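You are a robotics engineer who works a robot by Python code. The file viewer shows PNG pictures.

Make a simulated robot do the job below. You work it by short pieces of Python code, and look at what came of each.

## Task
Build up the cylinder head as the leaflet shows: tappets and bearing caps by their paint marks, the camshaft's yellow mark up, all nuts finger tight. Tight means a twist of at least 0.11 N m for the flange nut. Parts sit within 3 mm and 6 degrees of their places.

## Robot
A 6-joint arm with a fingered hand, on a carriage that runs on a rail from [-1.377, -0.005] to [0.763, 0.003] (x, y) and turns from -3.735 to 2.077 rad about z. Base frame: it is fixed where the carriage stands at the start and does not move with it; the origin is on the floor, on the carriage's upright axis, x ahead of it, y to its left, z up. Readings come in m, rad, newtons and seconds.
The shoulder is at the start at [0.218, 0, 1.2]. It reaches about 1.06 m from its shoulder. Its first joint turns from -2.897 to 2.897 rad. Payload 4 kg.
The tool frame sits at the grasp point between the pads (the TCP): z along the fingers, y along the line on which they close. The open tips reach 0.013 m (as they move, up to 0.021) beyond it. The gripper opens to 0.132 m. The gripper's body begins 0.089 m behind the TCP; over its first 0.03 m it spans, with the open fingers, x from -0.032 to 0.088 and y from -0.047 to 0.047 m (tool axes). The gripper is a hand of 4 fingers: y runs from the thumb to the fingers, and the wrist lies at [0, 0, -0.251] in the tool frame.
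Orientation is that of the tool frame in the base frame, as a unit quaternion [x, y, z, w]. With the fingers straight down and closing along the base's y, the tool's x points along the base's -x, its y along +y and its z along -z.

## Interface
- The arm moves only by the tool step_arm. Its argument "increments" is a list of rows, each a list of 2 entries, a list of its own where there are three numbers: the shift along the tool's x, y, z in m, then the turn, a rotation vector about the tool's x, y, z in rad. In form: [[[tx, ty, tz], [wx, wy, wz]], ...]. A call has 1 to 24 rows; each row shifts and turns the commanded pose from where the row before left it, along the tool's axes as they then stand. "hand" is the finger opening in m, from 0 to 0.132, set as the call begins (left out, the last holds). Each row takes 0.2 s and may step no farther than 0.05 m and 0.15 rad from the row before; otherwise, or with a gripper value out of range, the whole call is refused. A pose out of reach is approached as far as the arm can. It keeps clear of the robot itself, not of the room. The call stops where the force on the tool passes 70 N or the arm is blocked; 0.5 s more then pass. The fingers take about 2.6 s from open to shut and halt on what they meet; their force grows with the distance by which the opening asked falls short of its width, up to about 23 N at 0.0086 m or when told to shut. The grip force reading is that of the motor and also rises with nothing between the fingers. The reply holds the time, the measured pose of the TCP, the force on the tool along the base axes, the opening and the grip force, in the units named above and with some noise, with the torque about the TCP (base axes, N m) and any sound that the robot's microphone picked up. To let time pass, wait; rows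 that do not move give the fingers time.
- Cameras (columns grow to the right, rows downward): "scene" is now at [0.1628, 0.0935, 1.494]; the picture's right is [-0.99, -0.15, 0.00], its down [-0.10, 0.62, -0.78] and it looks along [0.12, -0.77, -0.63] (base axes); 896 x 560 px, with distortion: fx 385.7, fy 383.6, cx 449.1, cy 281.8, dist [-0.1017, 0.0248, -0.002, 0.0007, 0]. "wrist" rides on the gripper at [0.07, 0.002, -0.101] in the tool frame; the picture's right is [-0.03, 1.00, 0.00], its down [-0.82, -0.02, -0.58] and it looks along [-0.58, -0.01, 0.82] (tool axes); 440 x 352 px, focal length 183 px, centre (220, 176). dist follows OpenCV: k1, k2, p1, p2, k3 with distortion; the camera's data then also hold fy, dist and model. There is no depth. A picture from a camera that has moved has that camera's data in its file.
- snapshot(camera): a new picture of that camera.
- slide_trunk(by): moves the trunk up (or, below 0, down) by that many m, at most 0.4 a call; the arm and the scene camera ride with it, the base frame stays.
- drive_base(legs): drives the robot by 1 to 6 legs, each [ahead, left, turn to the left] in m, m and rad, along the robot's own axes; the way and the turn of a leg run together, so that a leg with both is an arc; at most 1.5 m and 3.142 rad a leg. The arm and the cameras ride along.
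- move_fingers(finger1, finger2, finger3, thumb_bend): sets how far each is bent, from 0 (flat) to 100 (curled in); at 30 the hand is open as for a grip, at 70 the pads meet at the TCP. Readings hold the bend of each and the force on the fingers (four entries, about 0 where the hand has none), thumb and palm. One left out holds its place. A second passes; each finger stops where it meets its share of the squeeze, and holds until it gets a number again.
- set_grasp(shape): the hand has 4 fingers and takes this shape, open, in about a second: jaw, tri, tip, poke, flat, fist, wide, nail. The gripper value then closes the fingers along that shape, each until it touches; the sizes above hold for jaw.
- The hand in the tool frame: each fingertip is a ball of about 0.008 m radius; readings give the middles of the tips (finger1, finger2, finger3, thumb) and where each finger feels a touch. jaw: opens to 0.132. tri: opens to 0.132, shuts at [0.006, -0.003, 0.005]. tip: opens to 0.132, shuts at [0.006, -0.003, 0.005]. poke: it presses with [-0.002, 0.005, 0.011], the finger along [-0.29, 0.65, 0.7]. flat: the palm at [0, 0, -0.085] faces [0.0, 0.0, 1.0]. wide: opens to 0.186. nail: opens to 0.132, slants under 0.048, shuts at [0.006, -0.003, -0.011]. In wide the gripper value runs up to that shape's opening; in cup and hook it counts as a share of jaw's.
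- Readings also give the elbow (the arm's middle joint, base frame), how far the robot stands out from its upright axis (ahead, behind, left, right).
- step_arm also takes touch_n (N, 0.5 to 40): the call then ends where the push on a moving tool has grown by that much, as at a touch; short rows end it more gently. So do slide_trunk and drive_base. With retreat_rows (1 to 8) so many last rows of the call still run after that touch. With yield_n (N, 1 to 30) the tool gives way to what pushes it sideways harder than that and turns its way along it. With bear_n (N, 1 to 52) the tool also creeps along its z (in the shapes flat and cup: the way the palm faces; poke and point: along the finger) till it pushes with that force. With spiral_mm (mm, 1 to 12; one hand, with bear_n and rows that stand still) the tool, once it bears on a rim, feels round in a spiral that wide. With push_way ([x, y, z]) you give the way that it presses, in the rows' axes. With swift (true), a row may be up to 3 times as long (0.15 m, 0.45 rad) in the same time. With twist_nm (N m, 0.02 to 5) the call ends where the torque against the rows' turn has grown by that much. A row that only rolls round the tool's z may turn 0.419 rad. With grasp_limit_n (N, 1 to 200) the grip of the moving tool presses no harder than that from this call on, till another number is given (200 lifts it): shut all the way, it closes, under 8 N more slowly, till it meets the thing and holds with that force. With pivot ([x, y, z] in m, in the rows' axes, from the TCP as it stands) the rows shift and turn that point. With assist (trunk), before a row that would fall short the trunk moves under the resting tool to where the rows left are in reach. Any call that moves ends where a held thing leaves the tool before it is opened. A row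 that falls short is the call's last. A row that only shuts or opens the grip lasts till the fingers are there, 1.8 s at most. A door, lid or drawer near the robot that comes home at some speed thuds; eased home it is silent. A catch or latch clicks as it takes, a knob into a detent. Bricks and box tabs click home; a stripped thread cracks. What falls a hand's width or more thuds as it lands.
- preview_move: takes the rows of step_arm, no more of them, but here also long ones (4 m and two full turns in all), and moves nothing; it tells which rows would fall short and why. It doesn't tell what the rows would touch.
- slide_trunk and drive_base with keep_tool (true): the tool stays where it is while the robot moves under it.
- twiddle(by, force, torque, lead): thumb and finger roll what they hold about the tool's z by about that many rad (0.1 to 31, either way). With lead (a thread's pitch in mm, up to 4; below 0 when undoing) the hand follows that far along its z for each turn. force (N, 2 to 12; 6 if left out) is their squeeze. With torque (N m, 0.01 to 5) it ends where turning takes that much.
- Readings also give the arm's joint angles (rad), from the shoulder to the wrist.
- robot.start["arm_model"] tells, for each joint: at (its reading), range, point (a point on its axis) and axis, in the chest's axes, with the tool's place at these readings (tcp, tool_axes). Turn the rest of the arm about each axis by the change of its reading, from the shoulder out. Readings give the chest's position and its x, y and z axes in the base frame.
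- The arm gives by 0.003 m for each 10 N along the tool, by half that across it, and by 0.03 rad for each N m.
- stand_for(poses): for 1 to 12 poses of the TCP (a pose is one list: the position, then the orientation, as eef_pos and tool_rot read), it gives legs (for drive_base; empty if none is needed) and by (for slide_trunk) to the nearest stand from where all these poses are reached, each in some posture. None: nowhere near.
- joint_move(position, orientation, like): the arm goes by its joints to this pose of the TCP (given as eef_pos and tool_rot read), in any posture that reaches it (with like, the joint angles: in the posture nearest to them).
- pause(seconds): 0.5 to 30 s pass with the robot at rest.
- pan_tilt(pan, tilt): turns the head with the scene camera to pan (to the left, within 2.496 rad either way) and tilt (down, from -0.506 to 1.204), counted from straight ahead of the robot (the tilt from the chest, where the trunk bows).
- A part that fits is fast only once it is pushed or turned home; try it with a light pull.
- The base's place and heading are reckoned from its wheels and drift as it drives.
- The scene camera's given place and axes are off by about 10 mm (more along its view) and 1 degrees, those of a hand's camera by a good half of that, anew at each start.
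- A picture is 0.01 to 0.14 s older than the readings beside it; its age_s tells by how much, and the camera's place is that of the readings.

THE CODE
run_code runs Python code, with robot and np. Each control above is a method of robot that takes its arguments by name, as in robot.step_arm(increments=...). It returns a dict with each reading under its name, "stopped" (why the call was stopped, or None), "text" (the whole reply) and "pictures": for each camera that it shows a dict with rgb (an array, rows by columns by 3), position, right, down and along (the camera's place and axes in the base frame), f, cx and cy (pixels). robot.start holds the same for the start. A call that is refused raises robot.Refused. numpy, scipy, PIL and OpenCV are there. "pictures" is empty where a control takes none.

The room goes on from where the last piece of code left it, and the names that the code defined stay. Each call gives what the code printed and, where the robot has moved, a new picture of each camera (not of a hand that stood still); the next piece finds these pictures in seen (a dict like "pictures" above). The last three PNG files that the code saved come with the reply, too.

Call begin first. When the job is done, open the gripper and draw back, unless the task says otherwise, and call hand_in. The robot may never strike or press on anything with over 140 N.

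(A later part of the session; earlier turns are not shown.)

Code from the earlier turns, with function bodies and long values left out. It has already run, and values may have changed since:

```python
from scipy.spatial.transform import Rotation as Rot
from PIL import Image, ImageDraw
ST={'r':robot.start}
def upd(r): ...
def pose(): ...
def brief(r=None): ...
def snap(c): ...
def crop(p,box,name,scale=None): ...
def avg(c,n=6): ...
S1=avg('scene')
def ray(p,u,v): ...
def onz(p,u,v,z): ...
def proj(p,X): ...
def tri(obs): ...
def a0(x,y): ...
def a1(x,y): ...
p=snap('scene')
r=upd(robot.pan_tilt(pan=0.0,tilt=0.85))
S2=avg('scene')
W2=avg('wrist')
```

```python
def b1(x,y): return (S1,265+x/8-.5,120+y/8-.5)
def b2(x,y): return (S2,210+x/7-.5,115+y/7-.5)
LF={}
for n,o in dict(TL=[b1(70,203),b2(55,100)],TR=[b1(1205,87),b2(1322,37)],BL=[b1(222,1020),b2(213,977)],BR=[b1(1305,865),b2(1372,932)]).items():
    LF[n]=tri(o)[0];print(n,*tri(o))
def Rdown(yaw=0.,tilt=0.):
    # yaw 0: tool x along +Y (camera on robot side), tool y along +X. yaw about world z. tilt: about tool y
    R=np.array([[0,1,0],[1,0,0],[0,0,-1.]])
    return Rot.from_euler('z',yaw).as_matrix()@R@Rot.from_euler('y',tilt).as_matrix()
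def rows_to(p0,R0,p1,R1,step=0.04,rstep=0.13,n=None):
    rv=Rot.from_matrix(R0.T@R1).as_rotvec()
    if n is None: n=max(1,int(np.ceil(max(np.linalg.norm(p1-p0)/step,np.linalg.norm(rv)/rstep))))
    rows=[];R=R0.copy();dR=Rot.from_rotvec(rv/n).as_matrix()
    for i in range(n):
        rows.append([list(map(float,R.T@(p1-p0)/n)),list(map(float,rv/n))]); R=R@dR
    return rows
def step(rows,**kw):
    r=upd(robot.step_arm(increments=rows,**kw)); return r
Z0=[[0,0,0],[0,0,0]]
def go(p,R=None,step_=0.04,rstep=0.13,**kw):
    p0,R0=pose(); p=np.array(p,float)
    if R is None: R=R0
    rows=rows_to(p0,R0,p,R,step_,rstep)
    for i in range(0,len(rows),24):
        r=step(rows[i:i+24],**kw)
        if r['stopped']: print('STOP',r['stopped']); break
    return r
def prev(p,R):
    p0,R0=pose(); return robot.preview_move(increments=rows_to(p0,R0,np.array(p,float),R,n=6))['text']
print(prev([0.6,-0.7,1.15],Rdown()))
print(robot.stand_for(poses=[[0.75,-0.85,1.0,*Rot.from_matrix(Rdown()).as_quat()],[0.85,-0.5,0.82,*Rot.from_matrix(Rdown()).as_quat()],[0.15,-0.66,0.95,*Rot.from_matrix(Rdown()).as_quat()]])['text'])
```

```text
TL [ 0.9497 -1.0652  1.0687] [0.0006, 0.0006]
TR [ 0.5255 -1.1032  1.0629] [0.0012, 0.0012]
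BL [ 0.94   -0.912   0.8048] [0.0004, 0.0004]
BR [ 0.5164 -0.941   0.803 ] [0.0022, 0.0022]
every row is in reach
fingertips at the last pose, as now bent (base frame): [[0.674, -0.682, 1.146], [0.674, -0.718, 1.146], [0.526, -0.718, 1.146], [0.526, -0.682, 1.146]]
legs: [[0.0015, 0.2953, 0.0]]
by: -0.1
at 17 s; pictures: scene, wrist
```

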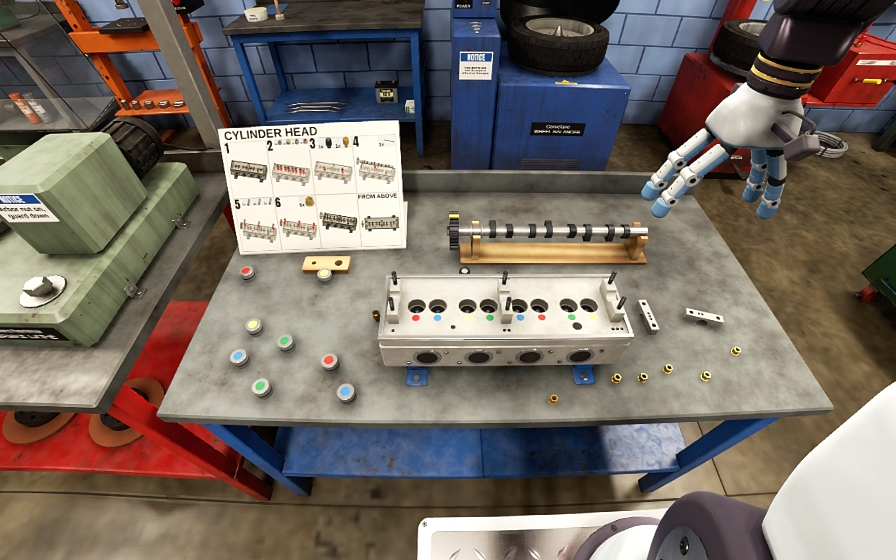

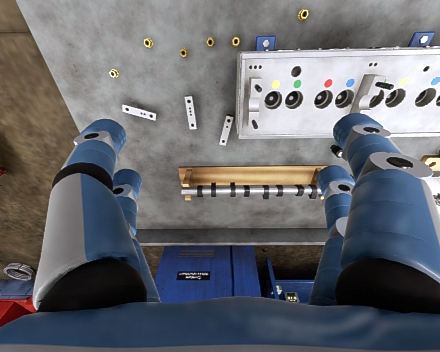

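```python
r=upd(robot.drive_base(legs=[[0,0.27,0]])); brief(); print(r['robot x, y, heading'],r['chest position'])
CAMP=np.array([0.07,0.002,-0.101])
ux=(LF['TR']-LF['TL']+LF['BR']-LF['BL'])/2; uy=(LF['BL']-LF['TL']+LF['BR']-LF['TR'])/2
nn=np.cross(uy,ux); nn/=np.linalg.norm(nn); print(nn)
def leafpose(a,b,d,tilt=-0.40):
    R=Rdown(0.07,tilt)
    c=LF['TL']+a*ux+b*uy
    along=R@np.array([-0.58,-0.01,0.82])
    cam=c-along*d
    return cam-R@CAMP,R
p,R=leafpose(0.5,0.5,0.30); print(p,R[:,2]); print(prev(p,R))
go([0.55,-0.68,1.17],Rdown()); brief()
go(p,R); brief()
```

```text
t 19.3 pos [0.3159, -0.6477, 1.1732] z [ 0.  0. -1.] y [1.    0.006 0.   ] F [-0.1, -0.7, 0.3] T [0.01, 0.01, -0.01] w 0.1319 gf 0.1 stop None
[0.4769, 0.0041, -1.563] [0.4782, -0.2168, 1.1997]
[-0.0721  0.8533  0.5165]
[ 0.7234 -0.8511  1.0289] [ 0.0272 -0.3885 -0.9211]
every row is in reach
fingertips at the last pose, as now bent (base frame): [[0.797, -0.831, 1.017], [0.799, -0.864, 1.031], [0.651, -0.875, 1.031], [0.649, -0.842, 1.017]]
t 20.9 pos [0.5521, -0.6803, 1.1714] z [-0.004 -0.001 -1.   ] y [ 1.     0.006 -0.004] F [-0.6, -0.2, 0.1] T [-0.01, -0.01, 0.0] w 0.1319 gf 0.0 stop None
t 23.2 pos [0.7225, -0.8505, 1.0293] z [ 0.03  -0.389 -0.921] y [0.998 0.063 0.006] F [-0.3, 1.1, -0.4] T [0.01, -0.01, 0.03] w 0.1319 gf 0.0 stop None
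at 23 s; pictures: scene, wrist
```

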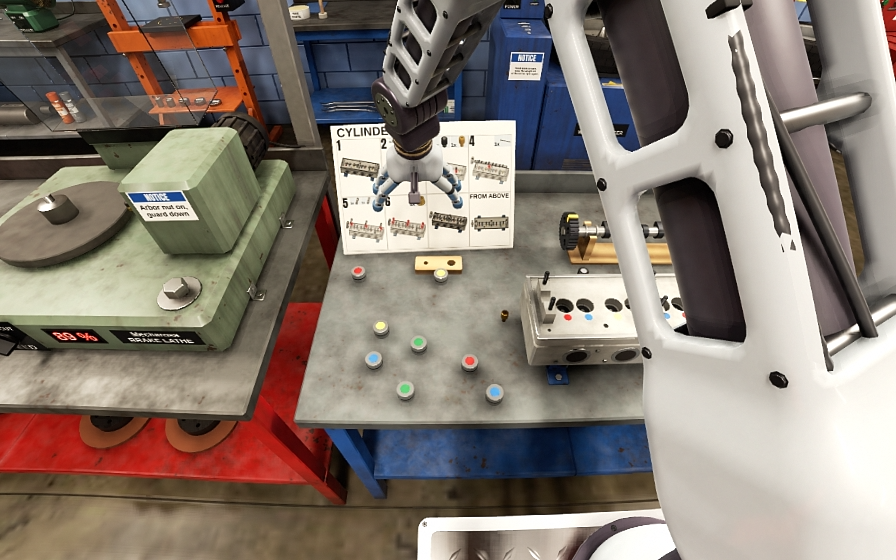

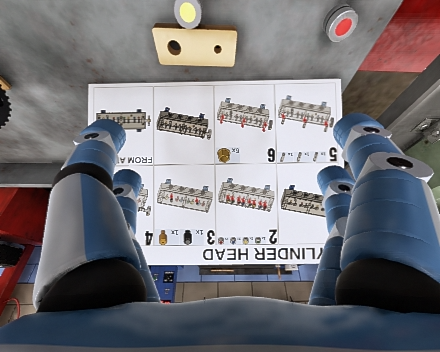

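```python
def wshow(p,name,box=(100,60,340,292),scale=6):
    im=Image.fromarray(p['rgb']).crop(box).rotate(180)
    im.resize((int(im.width*scale),int(im.height*scale)),Image.BICUBIC).save(name)
LP={}
for nm,a,b in [('a',0.25,0.75),('b',0.75,0.75),('c',0.5,0.33)]:
    p,R=leafpose(a,b,0.182)
    print(p,prev(p,R))
    go(p,R); brief()
    LP[nm]=avg('wrist',8); wshow(LP[nm],nm+'.png')
```

```text
[ 0.8329 -0.9039  0.9019] every row is in reach
fingertips at the last pose, as now bent (base frame): [[0.905, -0.884, 0.889], [0.907, -0.917, 0.903], [0.759, -0.928, 0.903], [0.757, -0.895, 0.889]]
t 25.0 pos [0.8317, -0.9039, 0.9] z [ 0.031 -0.387 -0.921] y [0.997 0.074 0.002] F [0.1, -0.1, 0.0] T [0.03, -0.01, 0.0] w 0.1319 gf 0.1 stop None
[ 0.6209 -0.9206  0.9   ] every row is in reach
fingertips at the last pose, as now bent (base frame): [[0.694, -0.901, 0.889], [0.696, -0.934, 0.903], [0.549, -0.944, 0.904], [0.546, -0.911, 0.89]]
t 26.6 pos [0.6212, -0.9202, 0.9005] z [ 0.027 -0.389 -0.921] y [ 0.997  0.076 -0.002] F [1.2, -0.2, 0.0] T [0.01, 0.04, 0.0] w 0.1319 gf 0.0 stop None
[ 0.7309 -0.9785  1.0109] every row is in reach
fingertips at the last pose, as now bent (base frame): [[0.804, -0.96, 1.0], [0.806, -0.993, 1.014], [0.658, -1.003, 1.014], [0.656, -0.97, 1.0]]
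t 28.6 pos [0.7316, -0.979, 1.0111] z [ 0.018 -0.39  -0.921] y [ 0.998  0.062 -0.007] F [0.3, 0.4, -0.3] T [-0.01, 0.03, 0.01] w 0.1319 gf 0.0 stop None
at 29 s; pictures: scene, wrist, a.png, b.png, c.png
```

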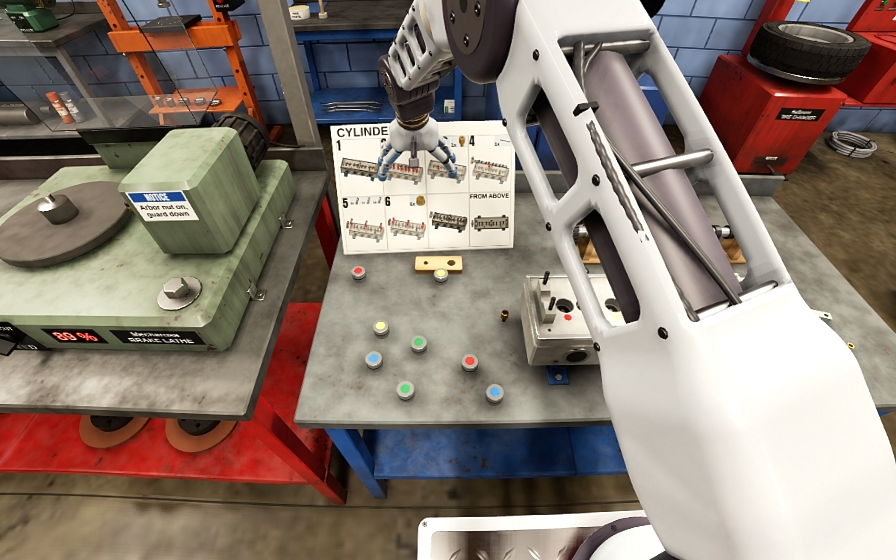

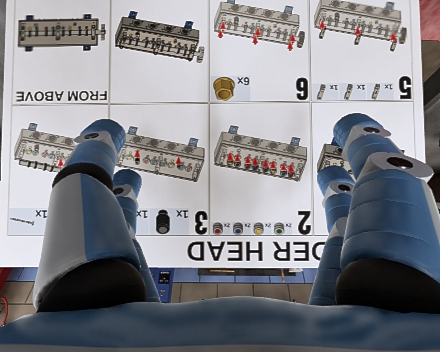

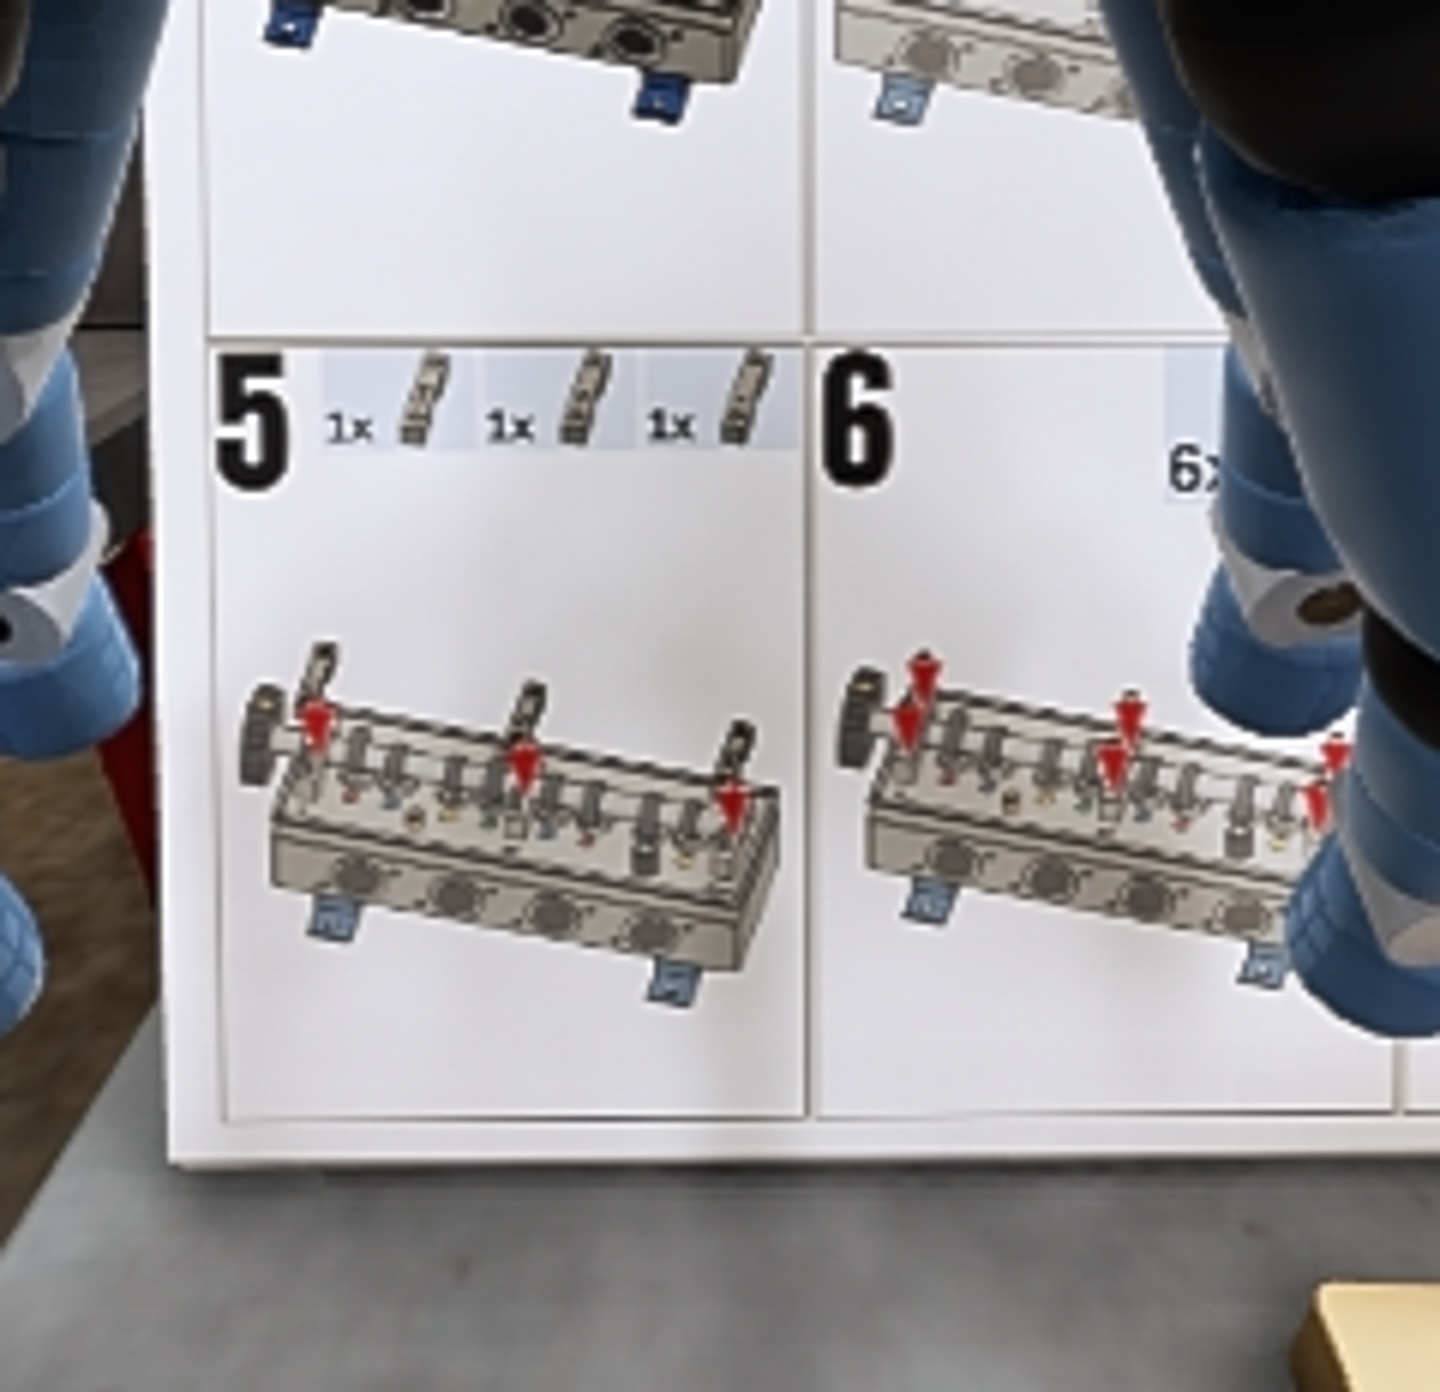

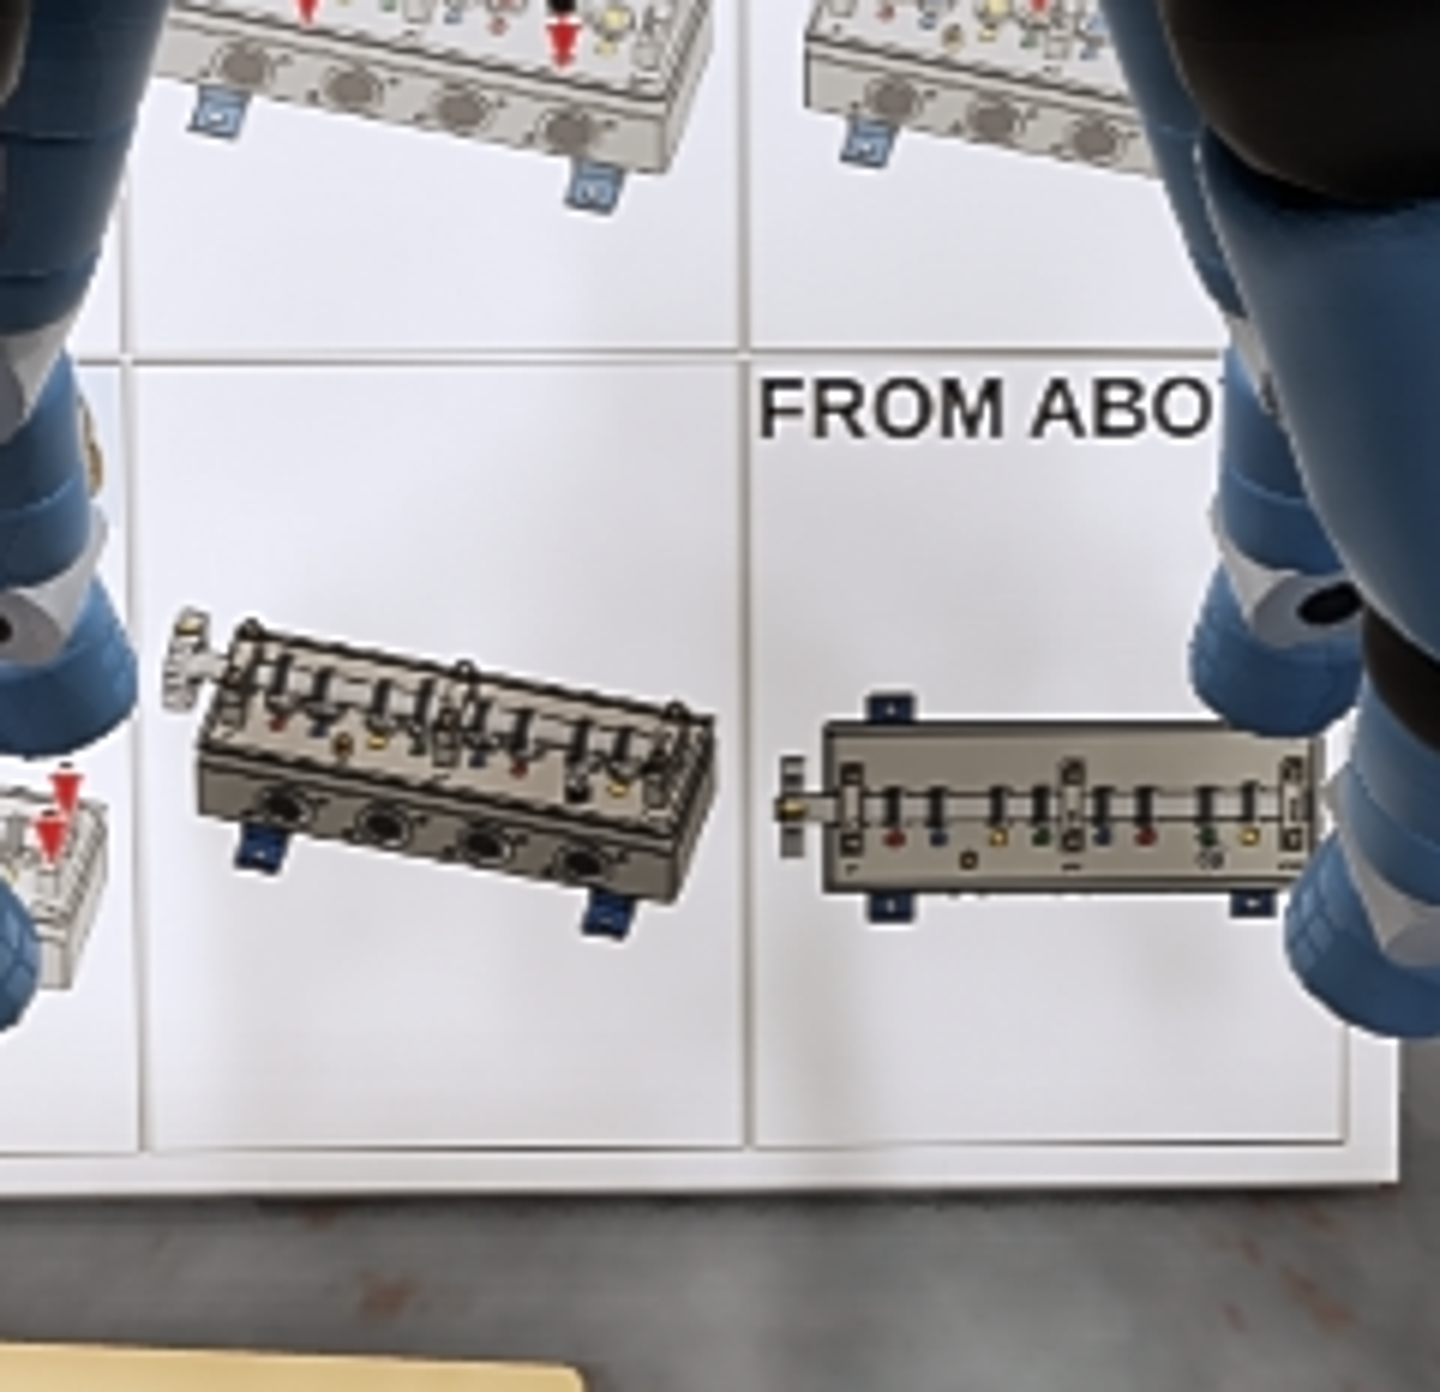

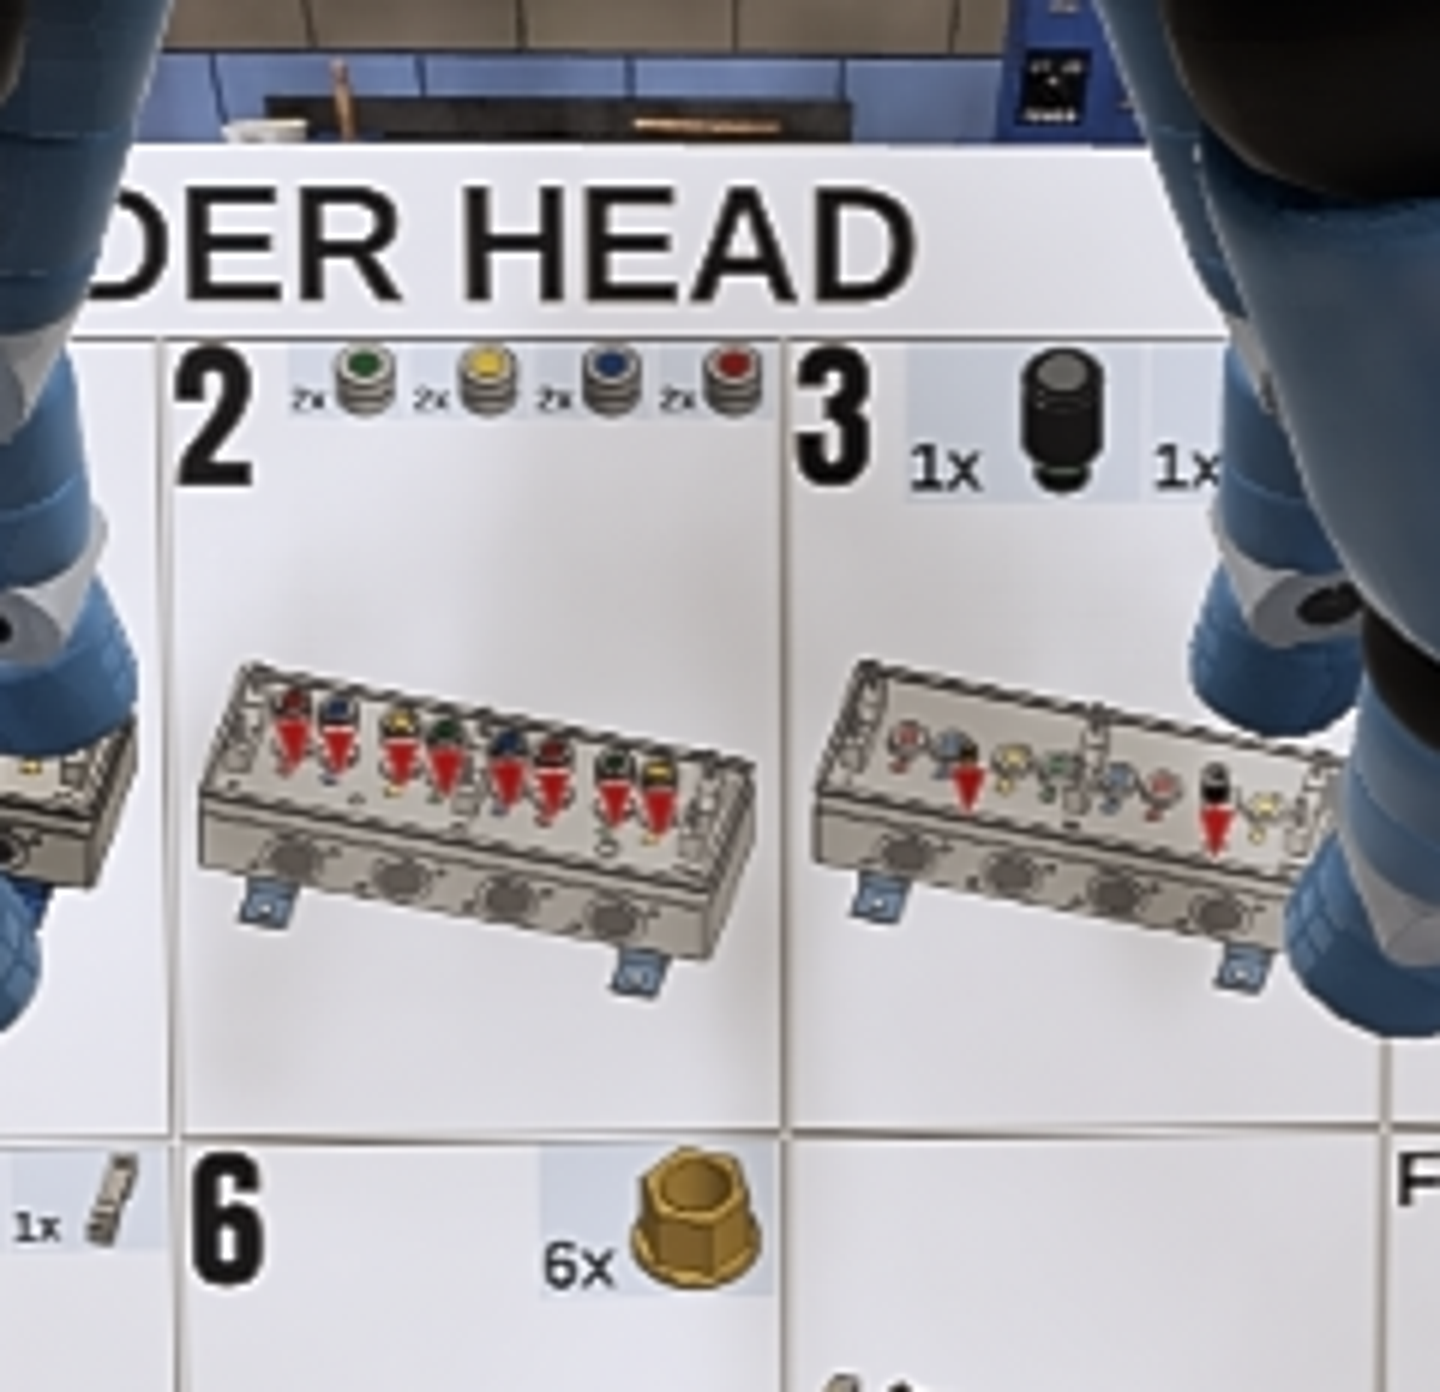

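```python
def wb(k,x,y): return (LP[k],340-x/6-.5,292-y/6-.5)
X1=tri([wb('a',810,340),wb('c',175,1135)]);X2=tri([wb('b',125,358),wb('c',787,1135)]);X3=tri([wb('b',745,355),wb('c',1388,1130)])
X4=tri([wb('a',1400,1113),wb('b',143,1148)])
for X in (X1,X2,X3,X4): print(X, (X[0]-LF['TL'])@nn)
def leafpose2(a,b,d):
    R=Rdown(0.075,-1.03)
    c=LF['TL']+a*ux+b*uy
    cam=c+nn*d
    return cam-R@CAMP,R
p,R=leafpose2(0.865,0.80,0.16); print(p,R[:,2],prev(p,R))
```

```text
(array([ 0.8205, -0.9837,  0.9207]), [0.0006, 0.0006]) 0.002415681423568996
(array([ 0.7209, -0.9883,  0.9205]), [0.0001, 0.0001]) 0.005556960198406863
(array([ 0.6213, -0.994 ,  0.9199]), [0.0005, 0.0005]) 0.007590079736426004
(array([ 0.7182, -0.9248,  0.8077]), [0.0002, 0.0002]) 0.001624993734837478
[ 0.5712 -0.9539  0.9465] [ 0.0642 -0.8549 -0.5148] would fall short: row 5, 6 (row 5: joint 4 at its end (1 is at the shoulder); short by 0.011 m and 0.035 rad; another posture of the arm reaches the last pose; with assist the robot looks for a place from which the rows are in reach)
fingertips at the last pose, as now bent (base frame): [[0.644, -0.944, 0.929], [0.645, -0.963, 0.959], [0.498, -0.974, 0.959], [0.496, -0.955, 0.928]]
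at 29 s; pictures: scene, wrist
```

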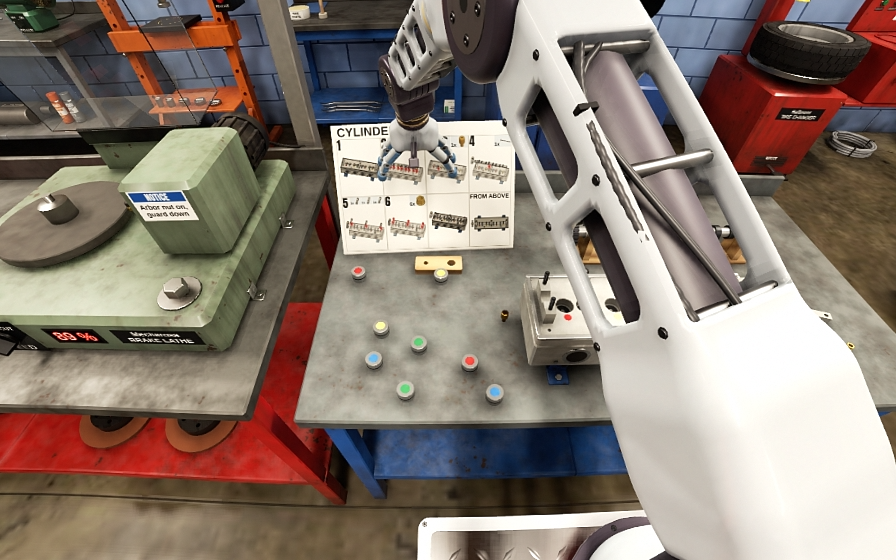

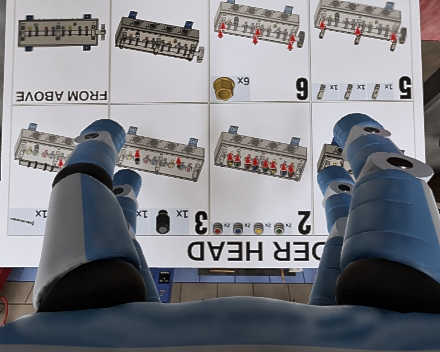

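```python
def leafpose3(a,b,tilt,clear=0.02,v=50):
    R=Rdown(0.075,tilt)
    c=LF['TL']+a*ux+b*uy+nn*0.007
    d=R@(np.array([-0.58,-0.01,0.82])+np.array([-0.82,-0.02,-0.58])*(v-176)/183)
    for dep in np.arange(0.06,0.3,0.002):
        cam=c-d*dep; p=cam-R@CAMP
        tips=[p+R@np.array([sx*0.018,sy*0.074,0.005]) for sx in(-1,1) for sy in (-1,1)]
        if min((t-c)@nn for t in tips)-0.01>clear: return p,R,dep
p,R,dep=leafpose3(0.865,0.80,-0.72); print(p,dep,prev(p,R))
go(p+nn*0.04,R); brief(); print(ST['r']['joint angles'])
go(p,R,touch_n=3); brief()
LP['d']=avg('wrist',8); wshow(LP['d'],'a.png',(120,0,320,120),8)
```

```text
[ 0.5731 -0.9705  0.953 ] 0.13600000000000007 every row is in reach
fingertips at the last pose, as now bent (base frame): [[0.646, -0.955, 0.937], [0.648, -0.982, 0.961], [0.5, -0.993, 0.96], [0.498, -0.966, 0.937]]
t 30.2 pos [0.6077, -0.947, 0.9824] z [ 0.048 -0.59  -0.806] y [0.997 0.075 0.005] F [1.2, -0.3, 0.8] T [0.03, -0.02, -0.02] w 0.1319 gf 0.0 stop None
[-0.194, 0.817, 0.0, 1.684, -1.401, 0.072, -0.066]
t 32.7 pos [0.5723, -0.9703, 0.9532] z [ 0.045 -0.658 -0.752] y [ 0.998  0.07  -0.002] F [0.0, -1.2, 0.3] T [-0.01, -0.02, 0.01] w 0.1319 gf 0.1 stop None
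at 33 s; pictures: scene, wrist, a.png
```

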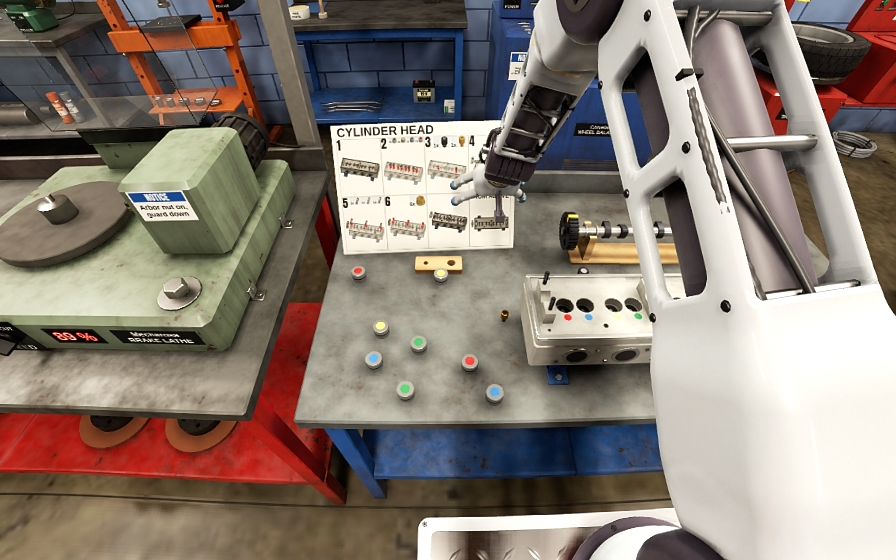

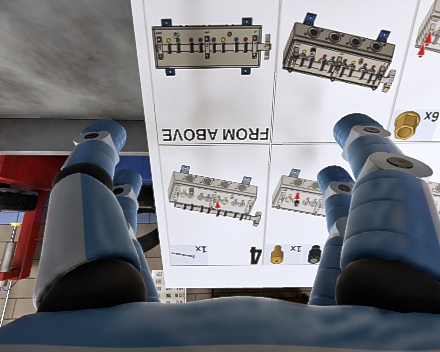

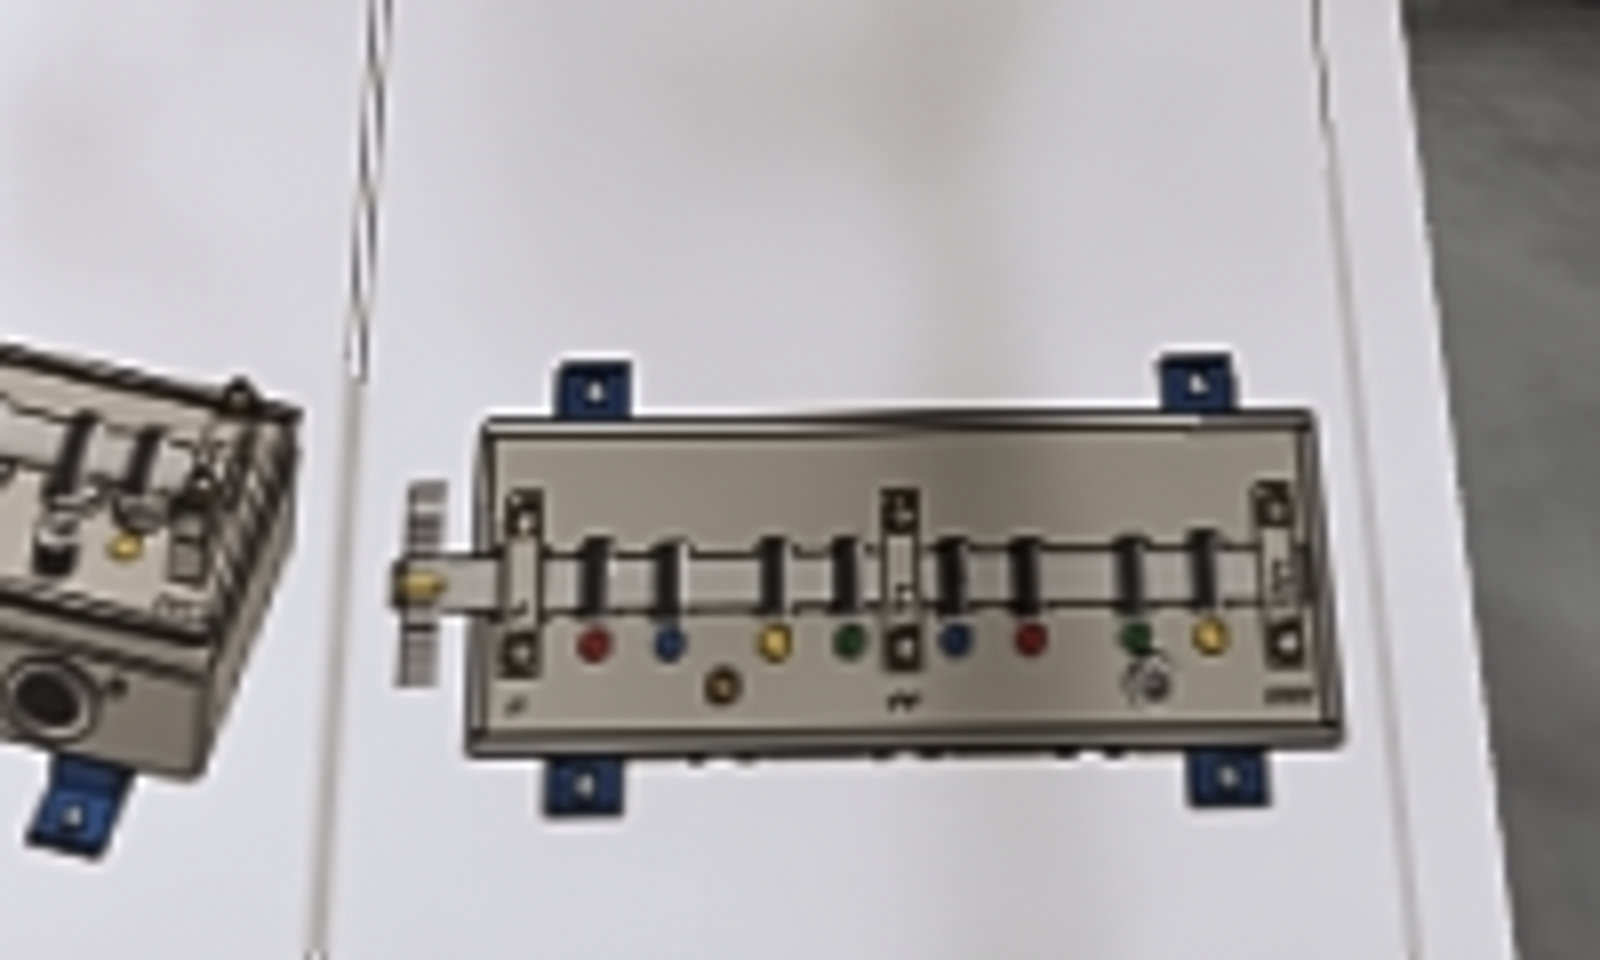

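```python
print(ST['r']['joint angles'])
p0,R0=pose()
go(p0+nn*0.05+np.array([0,0,0.02]),R0,step_=0.015); brief(); print(ST['r']['joint angles'])
print(prev([0.66,-0.80,1.05],Rdown()))
go([0.66,-0.80,1.05],Rdown(),step_=0.02,rstep=0.06); brief(); print(ST['r']['joint angles'])
```

```text
[-0.134, 0.892, 0.0, 1.672, -2.817, 0.148, 1.3]
t 34.1 pos [0.5689, -0.9275, 0.9979] z [ 0.045 -0.658 -0.752] y [ 0.998  0.07  -0.002] F [-1.0, -0.1, -0.1] T [0.03, -0.02, 0.03] w 0.1319 gf 0.1 stop None
[-0.138, 0.747, 0.0, 1.833, -2.829, 0.164, 1.316]
would fall short: row 1, 2, 3, 4, 5 (row 1: the arm can't take that pose from this posture; short by 0.007 m and 0.035 rad; another posture of the arm reaches the last pose; with assist the robot looks for a place from which the rows are in reach)
fingertips at the last pose, as now bent (base frame): [[0.734, -0.781, 1.046], [0.734, -0.817, 1.046], [0.586, -0.818, 1.046], [0.586, -0.782, 1.046]]
t 35.2 pos [0.5806, -0.9107, 1.0045] z [ 0.048 -0.589 -0.807] y [0.998 0.07  0.008] F [0.0, 0.2, -0.5] T [0.01, 0.01, 0.0] w 0.1319 gf 0.1 stop None
[-0.161, 0.712, 0.0, 1.826, -2.032, 0.058, 0.545]
at 35 s; pictures: scene, wrist
```

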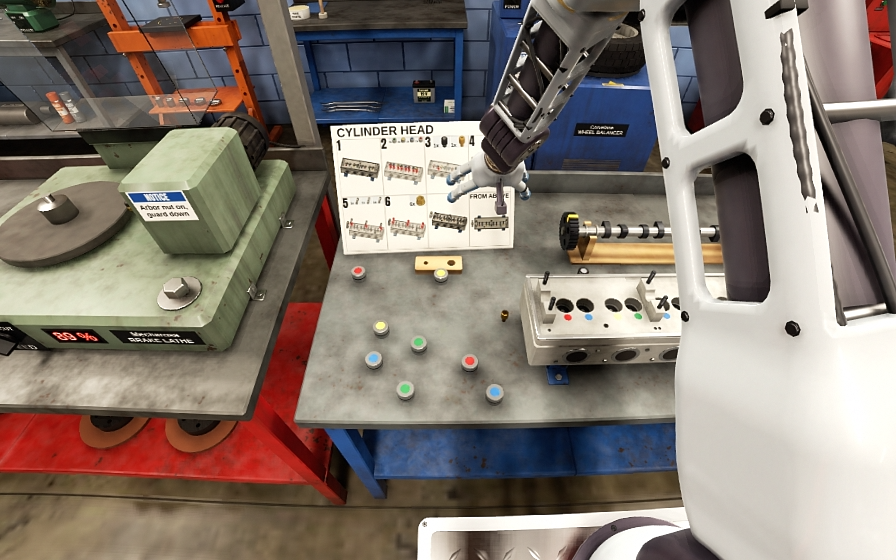

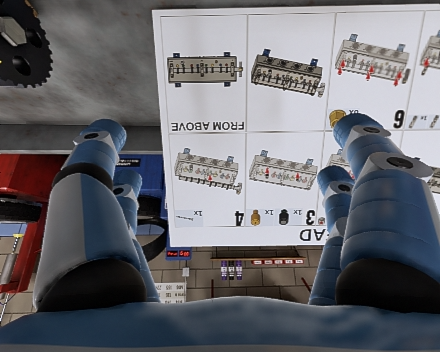

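```python
print(ST['r']['text'])
for i in range(3):
    print(prev([0.66,-0.80,1.05],Rdown()))
    go([0.66,-0.80,1.05],Rdown(),step_=0.02,rstep=0.05); brief(); print(ST['r']['joint angles'])
    if np.linalg.norm(pose()[0]-[0.66,-0.80,1.05])<0.005: break
```

```text
time: 35.2
eef_pos: [0.5806, -0.9107, 1.0045]
tool_rot: [0.649, 0.694, -0.209, 0.23]
wrist_force: [0.0, 0.2, -0.5]
torque: [0.01, 0.01, 0.0]
width: 0.1319
grasp_force: 0.1
shape: jaw
bend: [30.0, 30.0, 30.0, 30.0]
finger forces: [0.0, 0.0, 0.0, 0.0, 0.0, 0.0]
fingertips: [[0.0183, 0.075, 0.005], [-0.0188, 0.0737, 0.0048], [-0.0179, -0.075, 0.0062], [0.0181, -0.074, 0.0048]]
joint angles: [-0.161, 0.712, 0.0, 1.826, -2.032, 0.058, 0.545]
elbow: [0.5294, -0.5199, 1.4966]
out of reach, approached as far as the arm can: row 2 (row 2: the arm can't take that pose from this posture; short by 0.004 m and 0.017 rad)
joints allow a turn about the tool's z of: [2.793, -3.665]
trunk travel left (down, up): [-0.515, 0.113]
robot x, y, heading: [0.4762, 0.003, -1.565]
stands out: [0.947, 0.3, 0.517, 2.084]
chest position: [0.4775, -0.2175, 1.2002]
chest axes: [[0.0062, -1.0, 0.0], [1.0, 0.0062, 0.0], [0.0, 0.0, 1.0]]
head pan, tilt: [0.0, 0.852]
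would fall short: row 1, 2, 3, 4, 5, 6 (row 1: the arm can't take that pose from this posture; short by 0.022 m and 0.105 rad; another posture of the arm reaches the last pose; with assist the robot looks for a place from which the rows are in reach)
fingertips at the last pose, as now bent (base frame): [[0.735, -0.782, 1.046], [0.735, -0.818, 1.046], [0.587, -0.818, 1.046], [0.587, -0.782, 1.046]]
t 35.6 pos [0.5819, -0.9099, 1.0051] z [ 0.045 -0.587 -0.809] y [0.998 0.067 0.006] F [0.9, -0.1, 0.5] T [-0.02, -0.01, 0.01] w 0.1319 gf 0.0 stop None
[-0.161, 0.71, 0.0, 1.829, -2.039, 0.058, 0.552]
would fall short: row 1, 2, 3, 4, 5, 6 (row 1: the arm can't take that pose from this posture; short by 0.022 m and 0.105 rad; another posture of the arm reaches the last pose; with assist the robot looks for a place from which the rows are in reach)
fingertips at the last pose, as now bent (base frame): [[0.734, -0.781, 1.045], [0.734, -0.817, 1.045], [0.586, -0.818, 1.045], [0.586, -0.782, 1.045]]
t 36.1 pos [0.5836, -0.9084, 1.0064] z [ 0.049 -0.585 -0.809] y [0.998 0.069 0.01 ] F [0.9, -0.9, -0.1] T [0.0, -0.01, -0.01] w 0.1319 gf 0.1 stop None
[-0.164, 0.707, 0.0, 1.833, -1.988, 0.056, 0.504]
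would fall short: row 1, 2, 3, 4, 5 (row 1: the arm can't take that pose from this posture; short by 0.022 m and 0.105 rad; another posture of the arm reaches the last pose; with assist the robot looks for a place from which the rows are in reach)
fingertips at the last pose, as now bent (base frame): [[0.734, -0.781, 1.045], [0.734, -0.817, 1.045], [0.586, -0.817, 1.045], [0.586, -0.781, 1.045]]
t 36.7 pos [0.5848, -0.9065, 1.0064] z [ 0.049 -0.583 -0.811] y [0.997 0.07  0.01 ] F [-0.2, 0.5, 0.4] T [0.03, 0.0, 0.0] w 0.1319 gf 0.0 stop None
[-0.168, 0.705, 0.0, 1.834, -1.95, 0.058, 0.466]
at 37 s; pictures: scene, wrist
```

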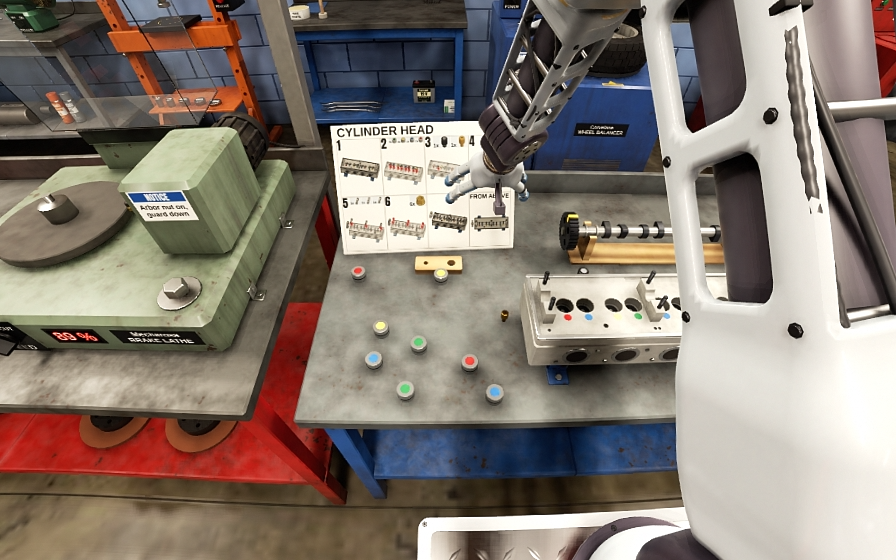

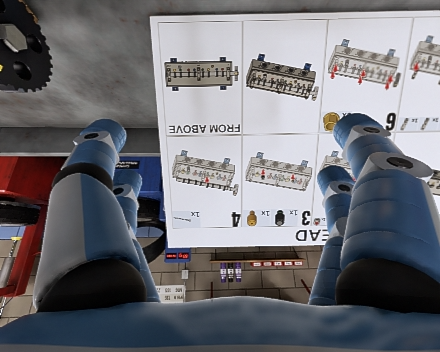

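```python
AM=robot.start['arm_model']
def fk(q,r=None,full=False):
    r=r or ST['r']
    R=np.eye(3);t=np.zeros(3);pts=[]
    for i in range(7):
        ax=np.array(AM['axis'][i]);pt=np.array(AM['point'][i])
        pts.append(R@pt+t)
        if np.linalg.norm(ax)<0.5: continue
        Ri=Rot.from_rotvec(ax/np.linalg.norm(ax)*(q[i]-AM['at'][i])).as_matrix()
        t=R@(pt-Ri@pt)+t; R=R@Ri
    C=np.array(r['chest axes']).T; c=np.array(r['chest position'])
    p=C@(R@np.array(AM['tcp'])+t)+c; Rt=C@R@np.array(AM['tool_axes']).T
    Rt=Rot.from_matrix(Rt).as_matrix()
    if full: return p,Rt,[C@x+c for x in pts]
    return p,Rt
q0=np.array(ST['r']['joint angles']); print(fk(q0),pose())
way=[q0,np.array([-0.17,0.5,0,1.93,-1.95,0.3,0.466]),np.array([-0.17,0.5,0,1.93,0,0.5,-1.4])]
path=[]
for a,b,n in [(way[0],way[1],6),(way[1],way[2],16)]:
    for i in range(1,n+1): path.append(fk(a+(b-a)*i/n))
for p,R in path: print(p,R[:,2],round((p-LF['TL'])@nn,3))
def path_rows(path):
    p0,R0=pose(); rows=[]
    for p,R in path:
        rows+=rows_to(p0,R0,p,R); p0,R0=p,R
    return rows
print(robot.preview_move(increments=path_rows(path))['text'])
```

```text
(array([ 0.5853, -0.9073,  1.0066]), array([[-0.0551,  0.9973,  0.0481],
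       [ 0.8084,  0.0728, -0.5841],
       [-0.586 ,  0.0066, -0.8103]])) (array([ 0.5848, -0.9065,  1.0064]), array([[-0.051 ,  0.9975,  0.0491],
       [ 0.8096,  0.0701, -0.5828],
       [-0.5848,  0.0101, -0.8111]]))
[ 0.5765 -0.91    1.0269] [ 0.0158 -0.6151 -0.7883] 0.138
[ 0.5676 -0.9118  1.0474] [-0.0166 -0.6445 -0.7645] 0.147
[ 0.5586 -0.9129  1.0681] [-0.049  -0.6721 -0.7388] 0.158
[ 0.5494 -0.913   1.0889] [-0.0815 -0.698  -0.7114] 0.169
[ 0.5403 -0.9123  1.1098] [-0.114  -0.722  -0.6825] 0.181
[ 0.531  -0.9108  1.1308] [-0.1464 -0.744  -0.652 ] 0.194
[ 0.5243 -0.9053  1.1264] [-0.1734 -0.7223 -0.6695] 0.197
[ 0.5182 -0.899   1.1214] [-0.1973 -0.6969 -0.6894] 0.2
[ 0.5132 -0.8917  1.1158] [-0.2174 -0.6681 -0.7116] 0.204
[ 0.5093 -0.8837  1.1098] [-0.233  -0.6361 -0.7355] 0.208
[ 0.5066 -0.875   1.1034] [-0.2436 -0.6014 -0.7609] 0.212
[ 0.5053 -0.8657  1.0968] [-0.2487 -0.5644 -0.7871] 0.217
[ 0.5055 -0.8559  1.0901] [-0.2479 -0.5257 -0.8137] 0.222
[ 0.5073 -0.8459  1.0835] [-0.2409 -0.4858 -0.8402] 0.227
[ 0.5107 -0.8358  1.077 ] [-0.2275 -0.4454 -0.8659] 0.232
[ 0.5157 -0.8257  1.0709] [-0.2075 -0.4052 -0.8903] 0.237
[ 0.5223 -0.8158  1.0652] [-0.1812 -0.3659 -0.9128] 0.242
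[ 0.5305 -0.8063  1.0602] [-0.1485 -0.3282 -0.9329] 0.247
[ 0.5402 -0.7974  1.0559] [-0.1099 -0.2927 -0.9499] 0.251
[ 0.5513 -0.7892  1.0526] [-0.0658 -0.2603 -0.9633] 0.256
[ 0.5636 -0.782   1.0502] [-0.0166 -0.2314 -0.9727] 0.26
[ 0.5771 -0.7758  1.0489] [ 0.0368 -0.2068 -0.9777] 0.264
every row is in reach
fingertips at the last pose, as now bent (base frame): [[0.651, -0.758, 1.044], [0.652, -0.793, 1.051], [0.504, -0.795, 1.046], [0.504, -0.76, 1.039]]
at 37 s; pictures: scene, wrist
```

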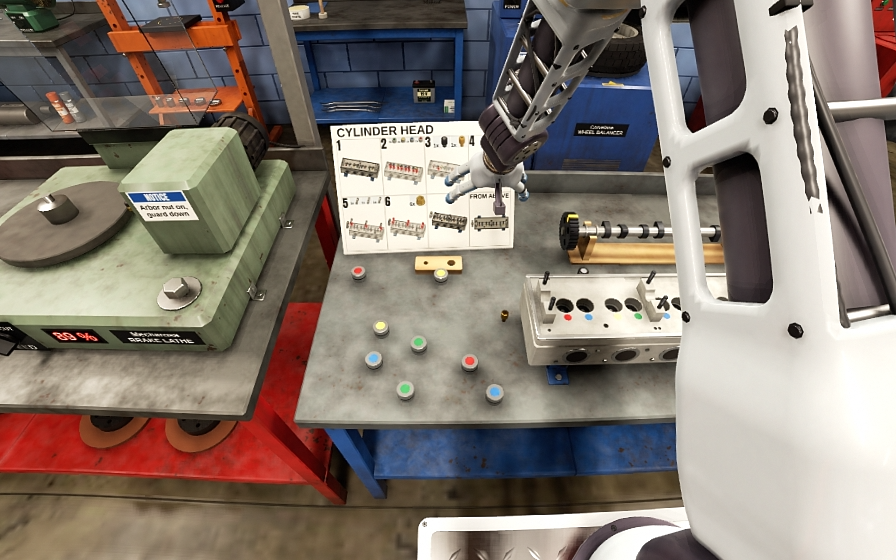

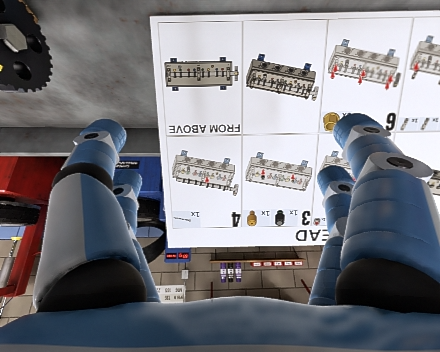

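```python
r=step(path_rows(path)); brief(); print(r['joint angles'])
def go(p,R=None,step_=0.04,rstep=0.13,**kw):
    p0,R0=pose(); p=np.array(p,float)
    if R is None: R=R0
    rows=rows_to(p0,R0,p,R,step_,rstep)
    for i in range(0,len(rows),24):
        r=step(rows[i:i+24],**kw)
        if r['stopped']: print('STOP',r['stopped']); break
        if 'out of reach' in r['text']: print([l for l in r['text'].split('\n') if 'out of reach' in l]); break
    return r
if np.linalg.norm(pose()[0]-path[-1][0])<0.01:
    go([0.66,-0.70,1.02],Rdown()); brief(); print(ST['r']['joint angles'])
```

```text
t 41.5 pos [0.5775, -0.776, 1.0504] z [ 0.037 -0.205 -0.978] y [0.999 0.012 0.036] F [-0.2, 0.4, 0.6] T [-0.01, 0.0, -0.03] w 0.1319 gf 0.0 stop None
[-0.168, 0.499, 0.0, 1.927, 0.005, 0.503, -1.41]
t 42.6 pos [0.6594, -0.701, 1.0197] z [-0.006  0.    -1.   ] y [ 1.     0.    -0.006] F [-0.6, -0.2, 0.0] T [-0.01, -0.03, -0.02] w 0.1319 gf 0.0 stop None
[-0.354, 0.543, 0.0, 1.937, -0.005, 0.661, -1.206]
at 43 s; pictures: scene, wrist
```

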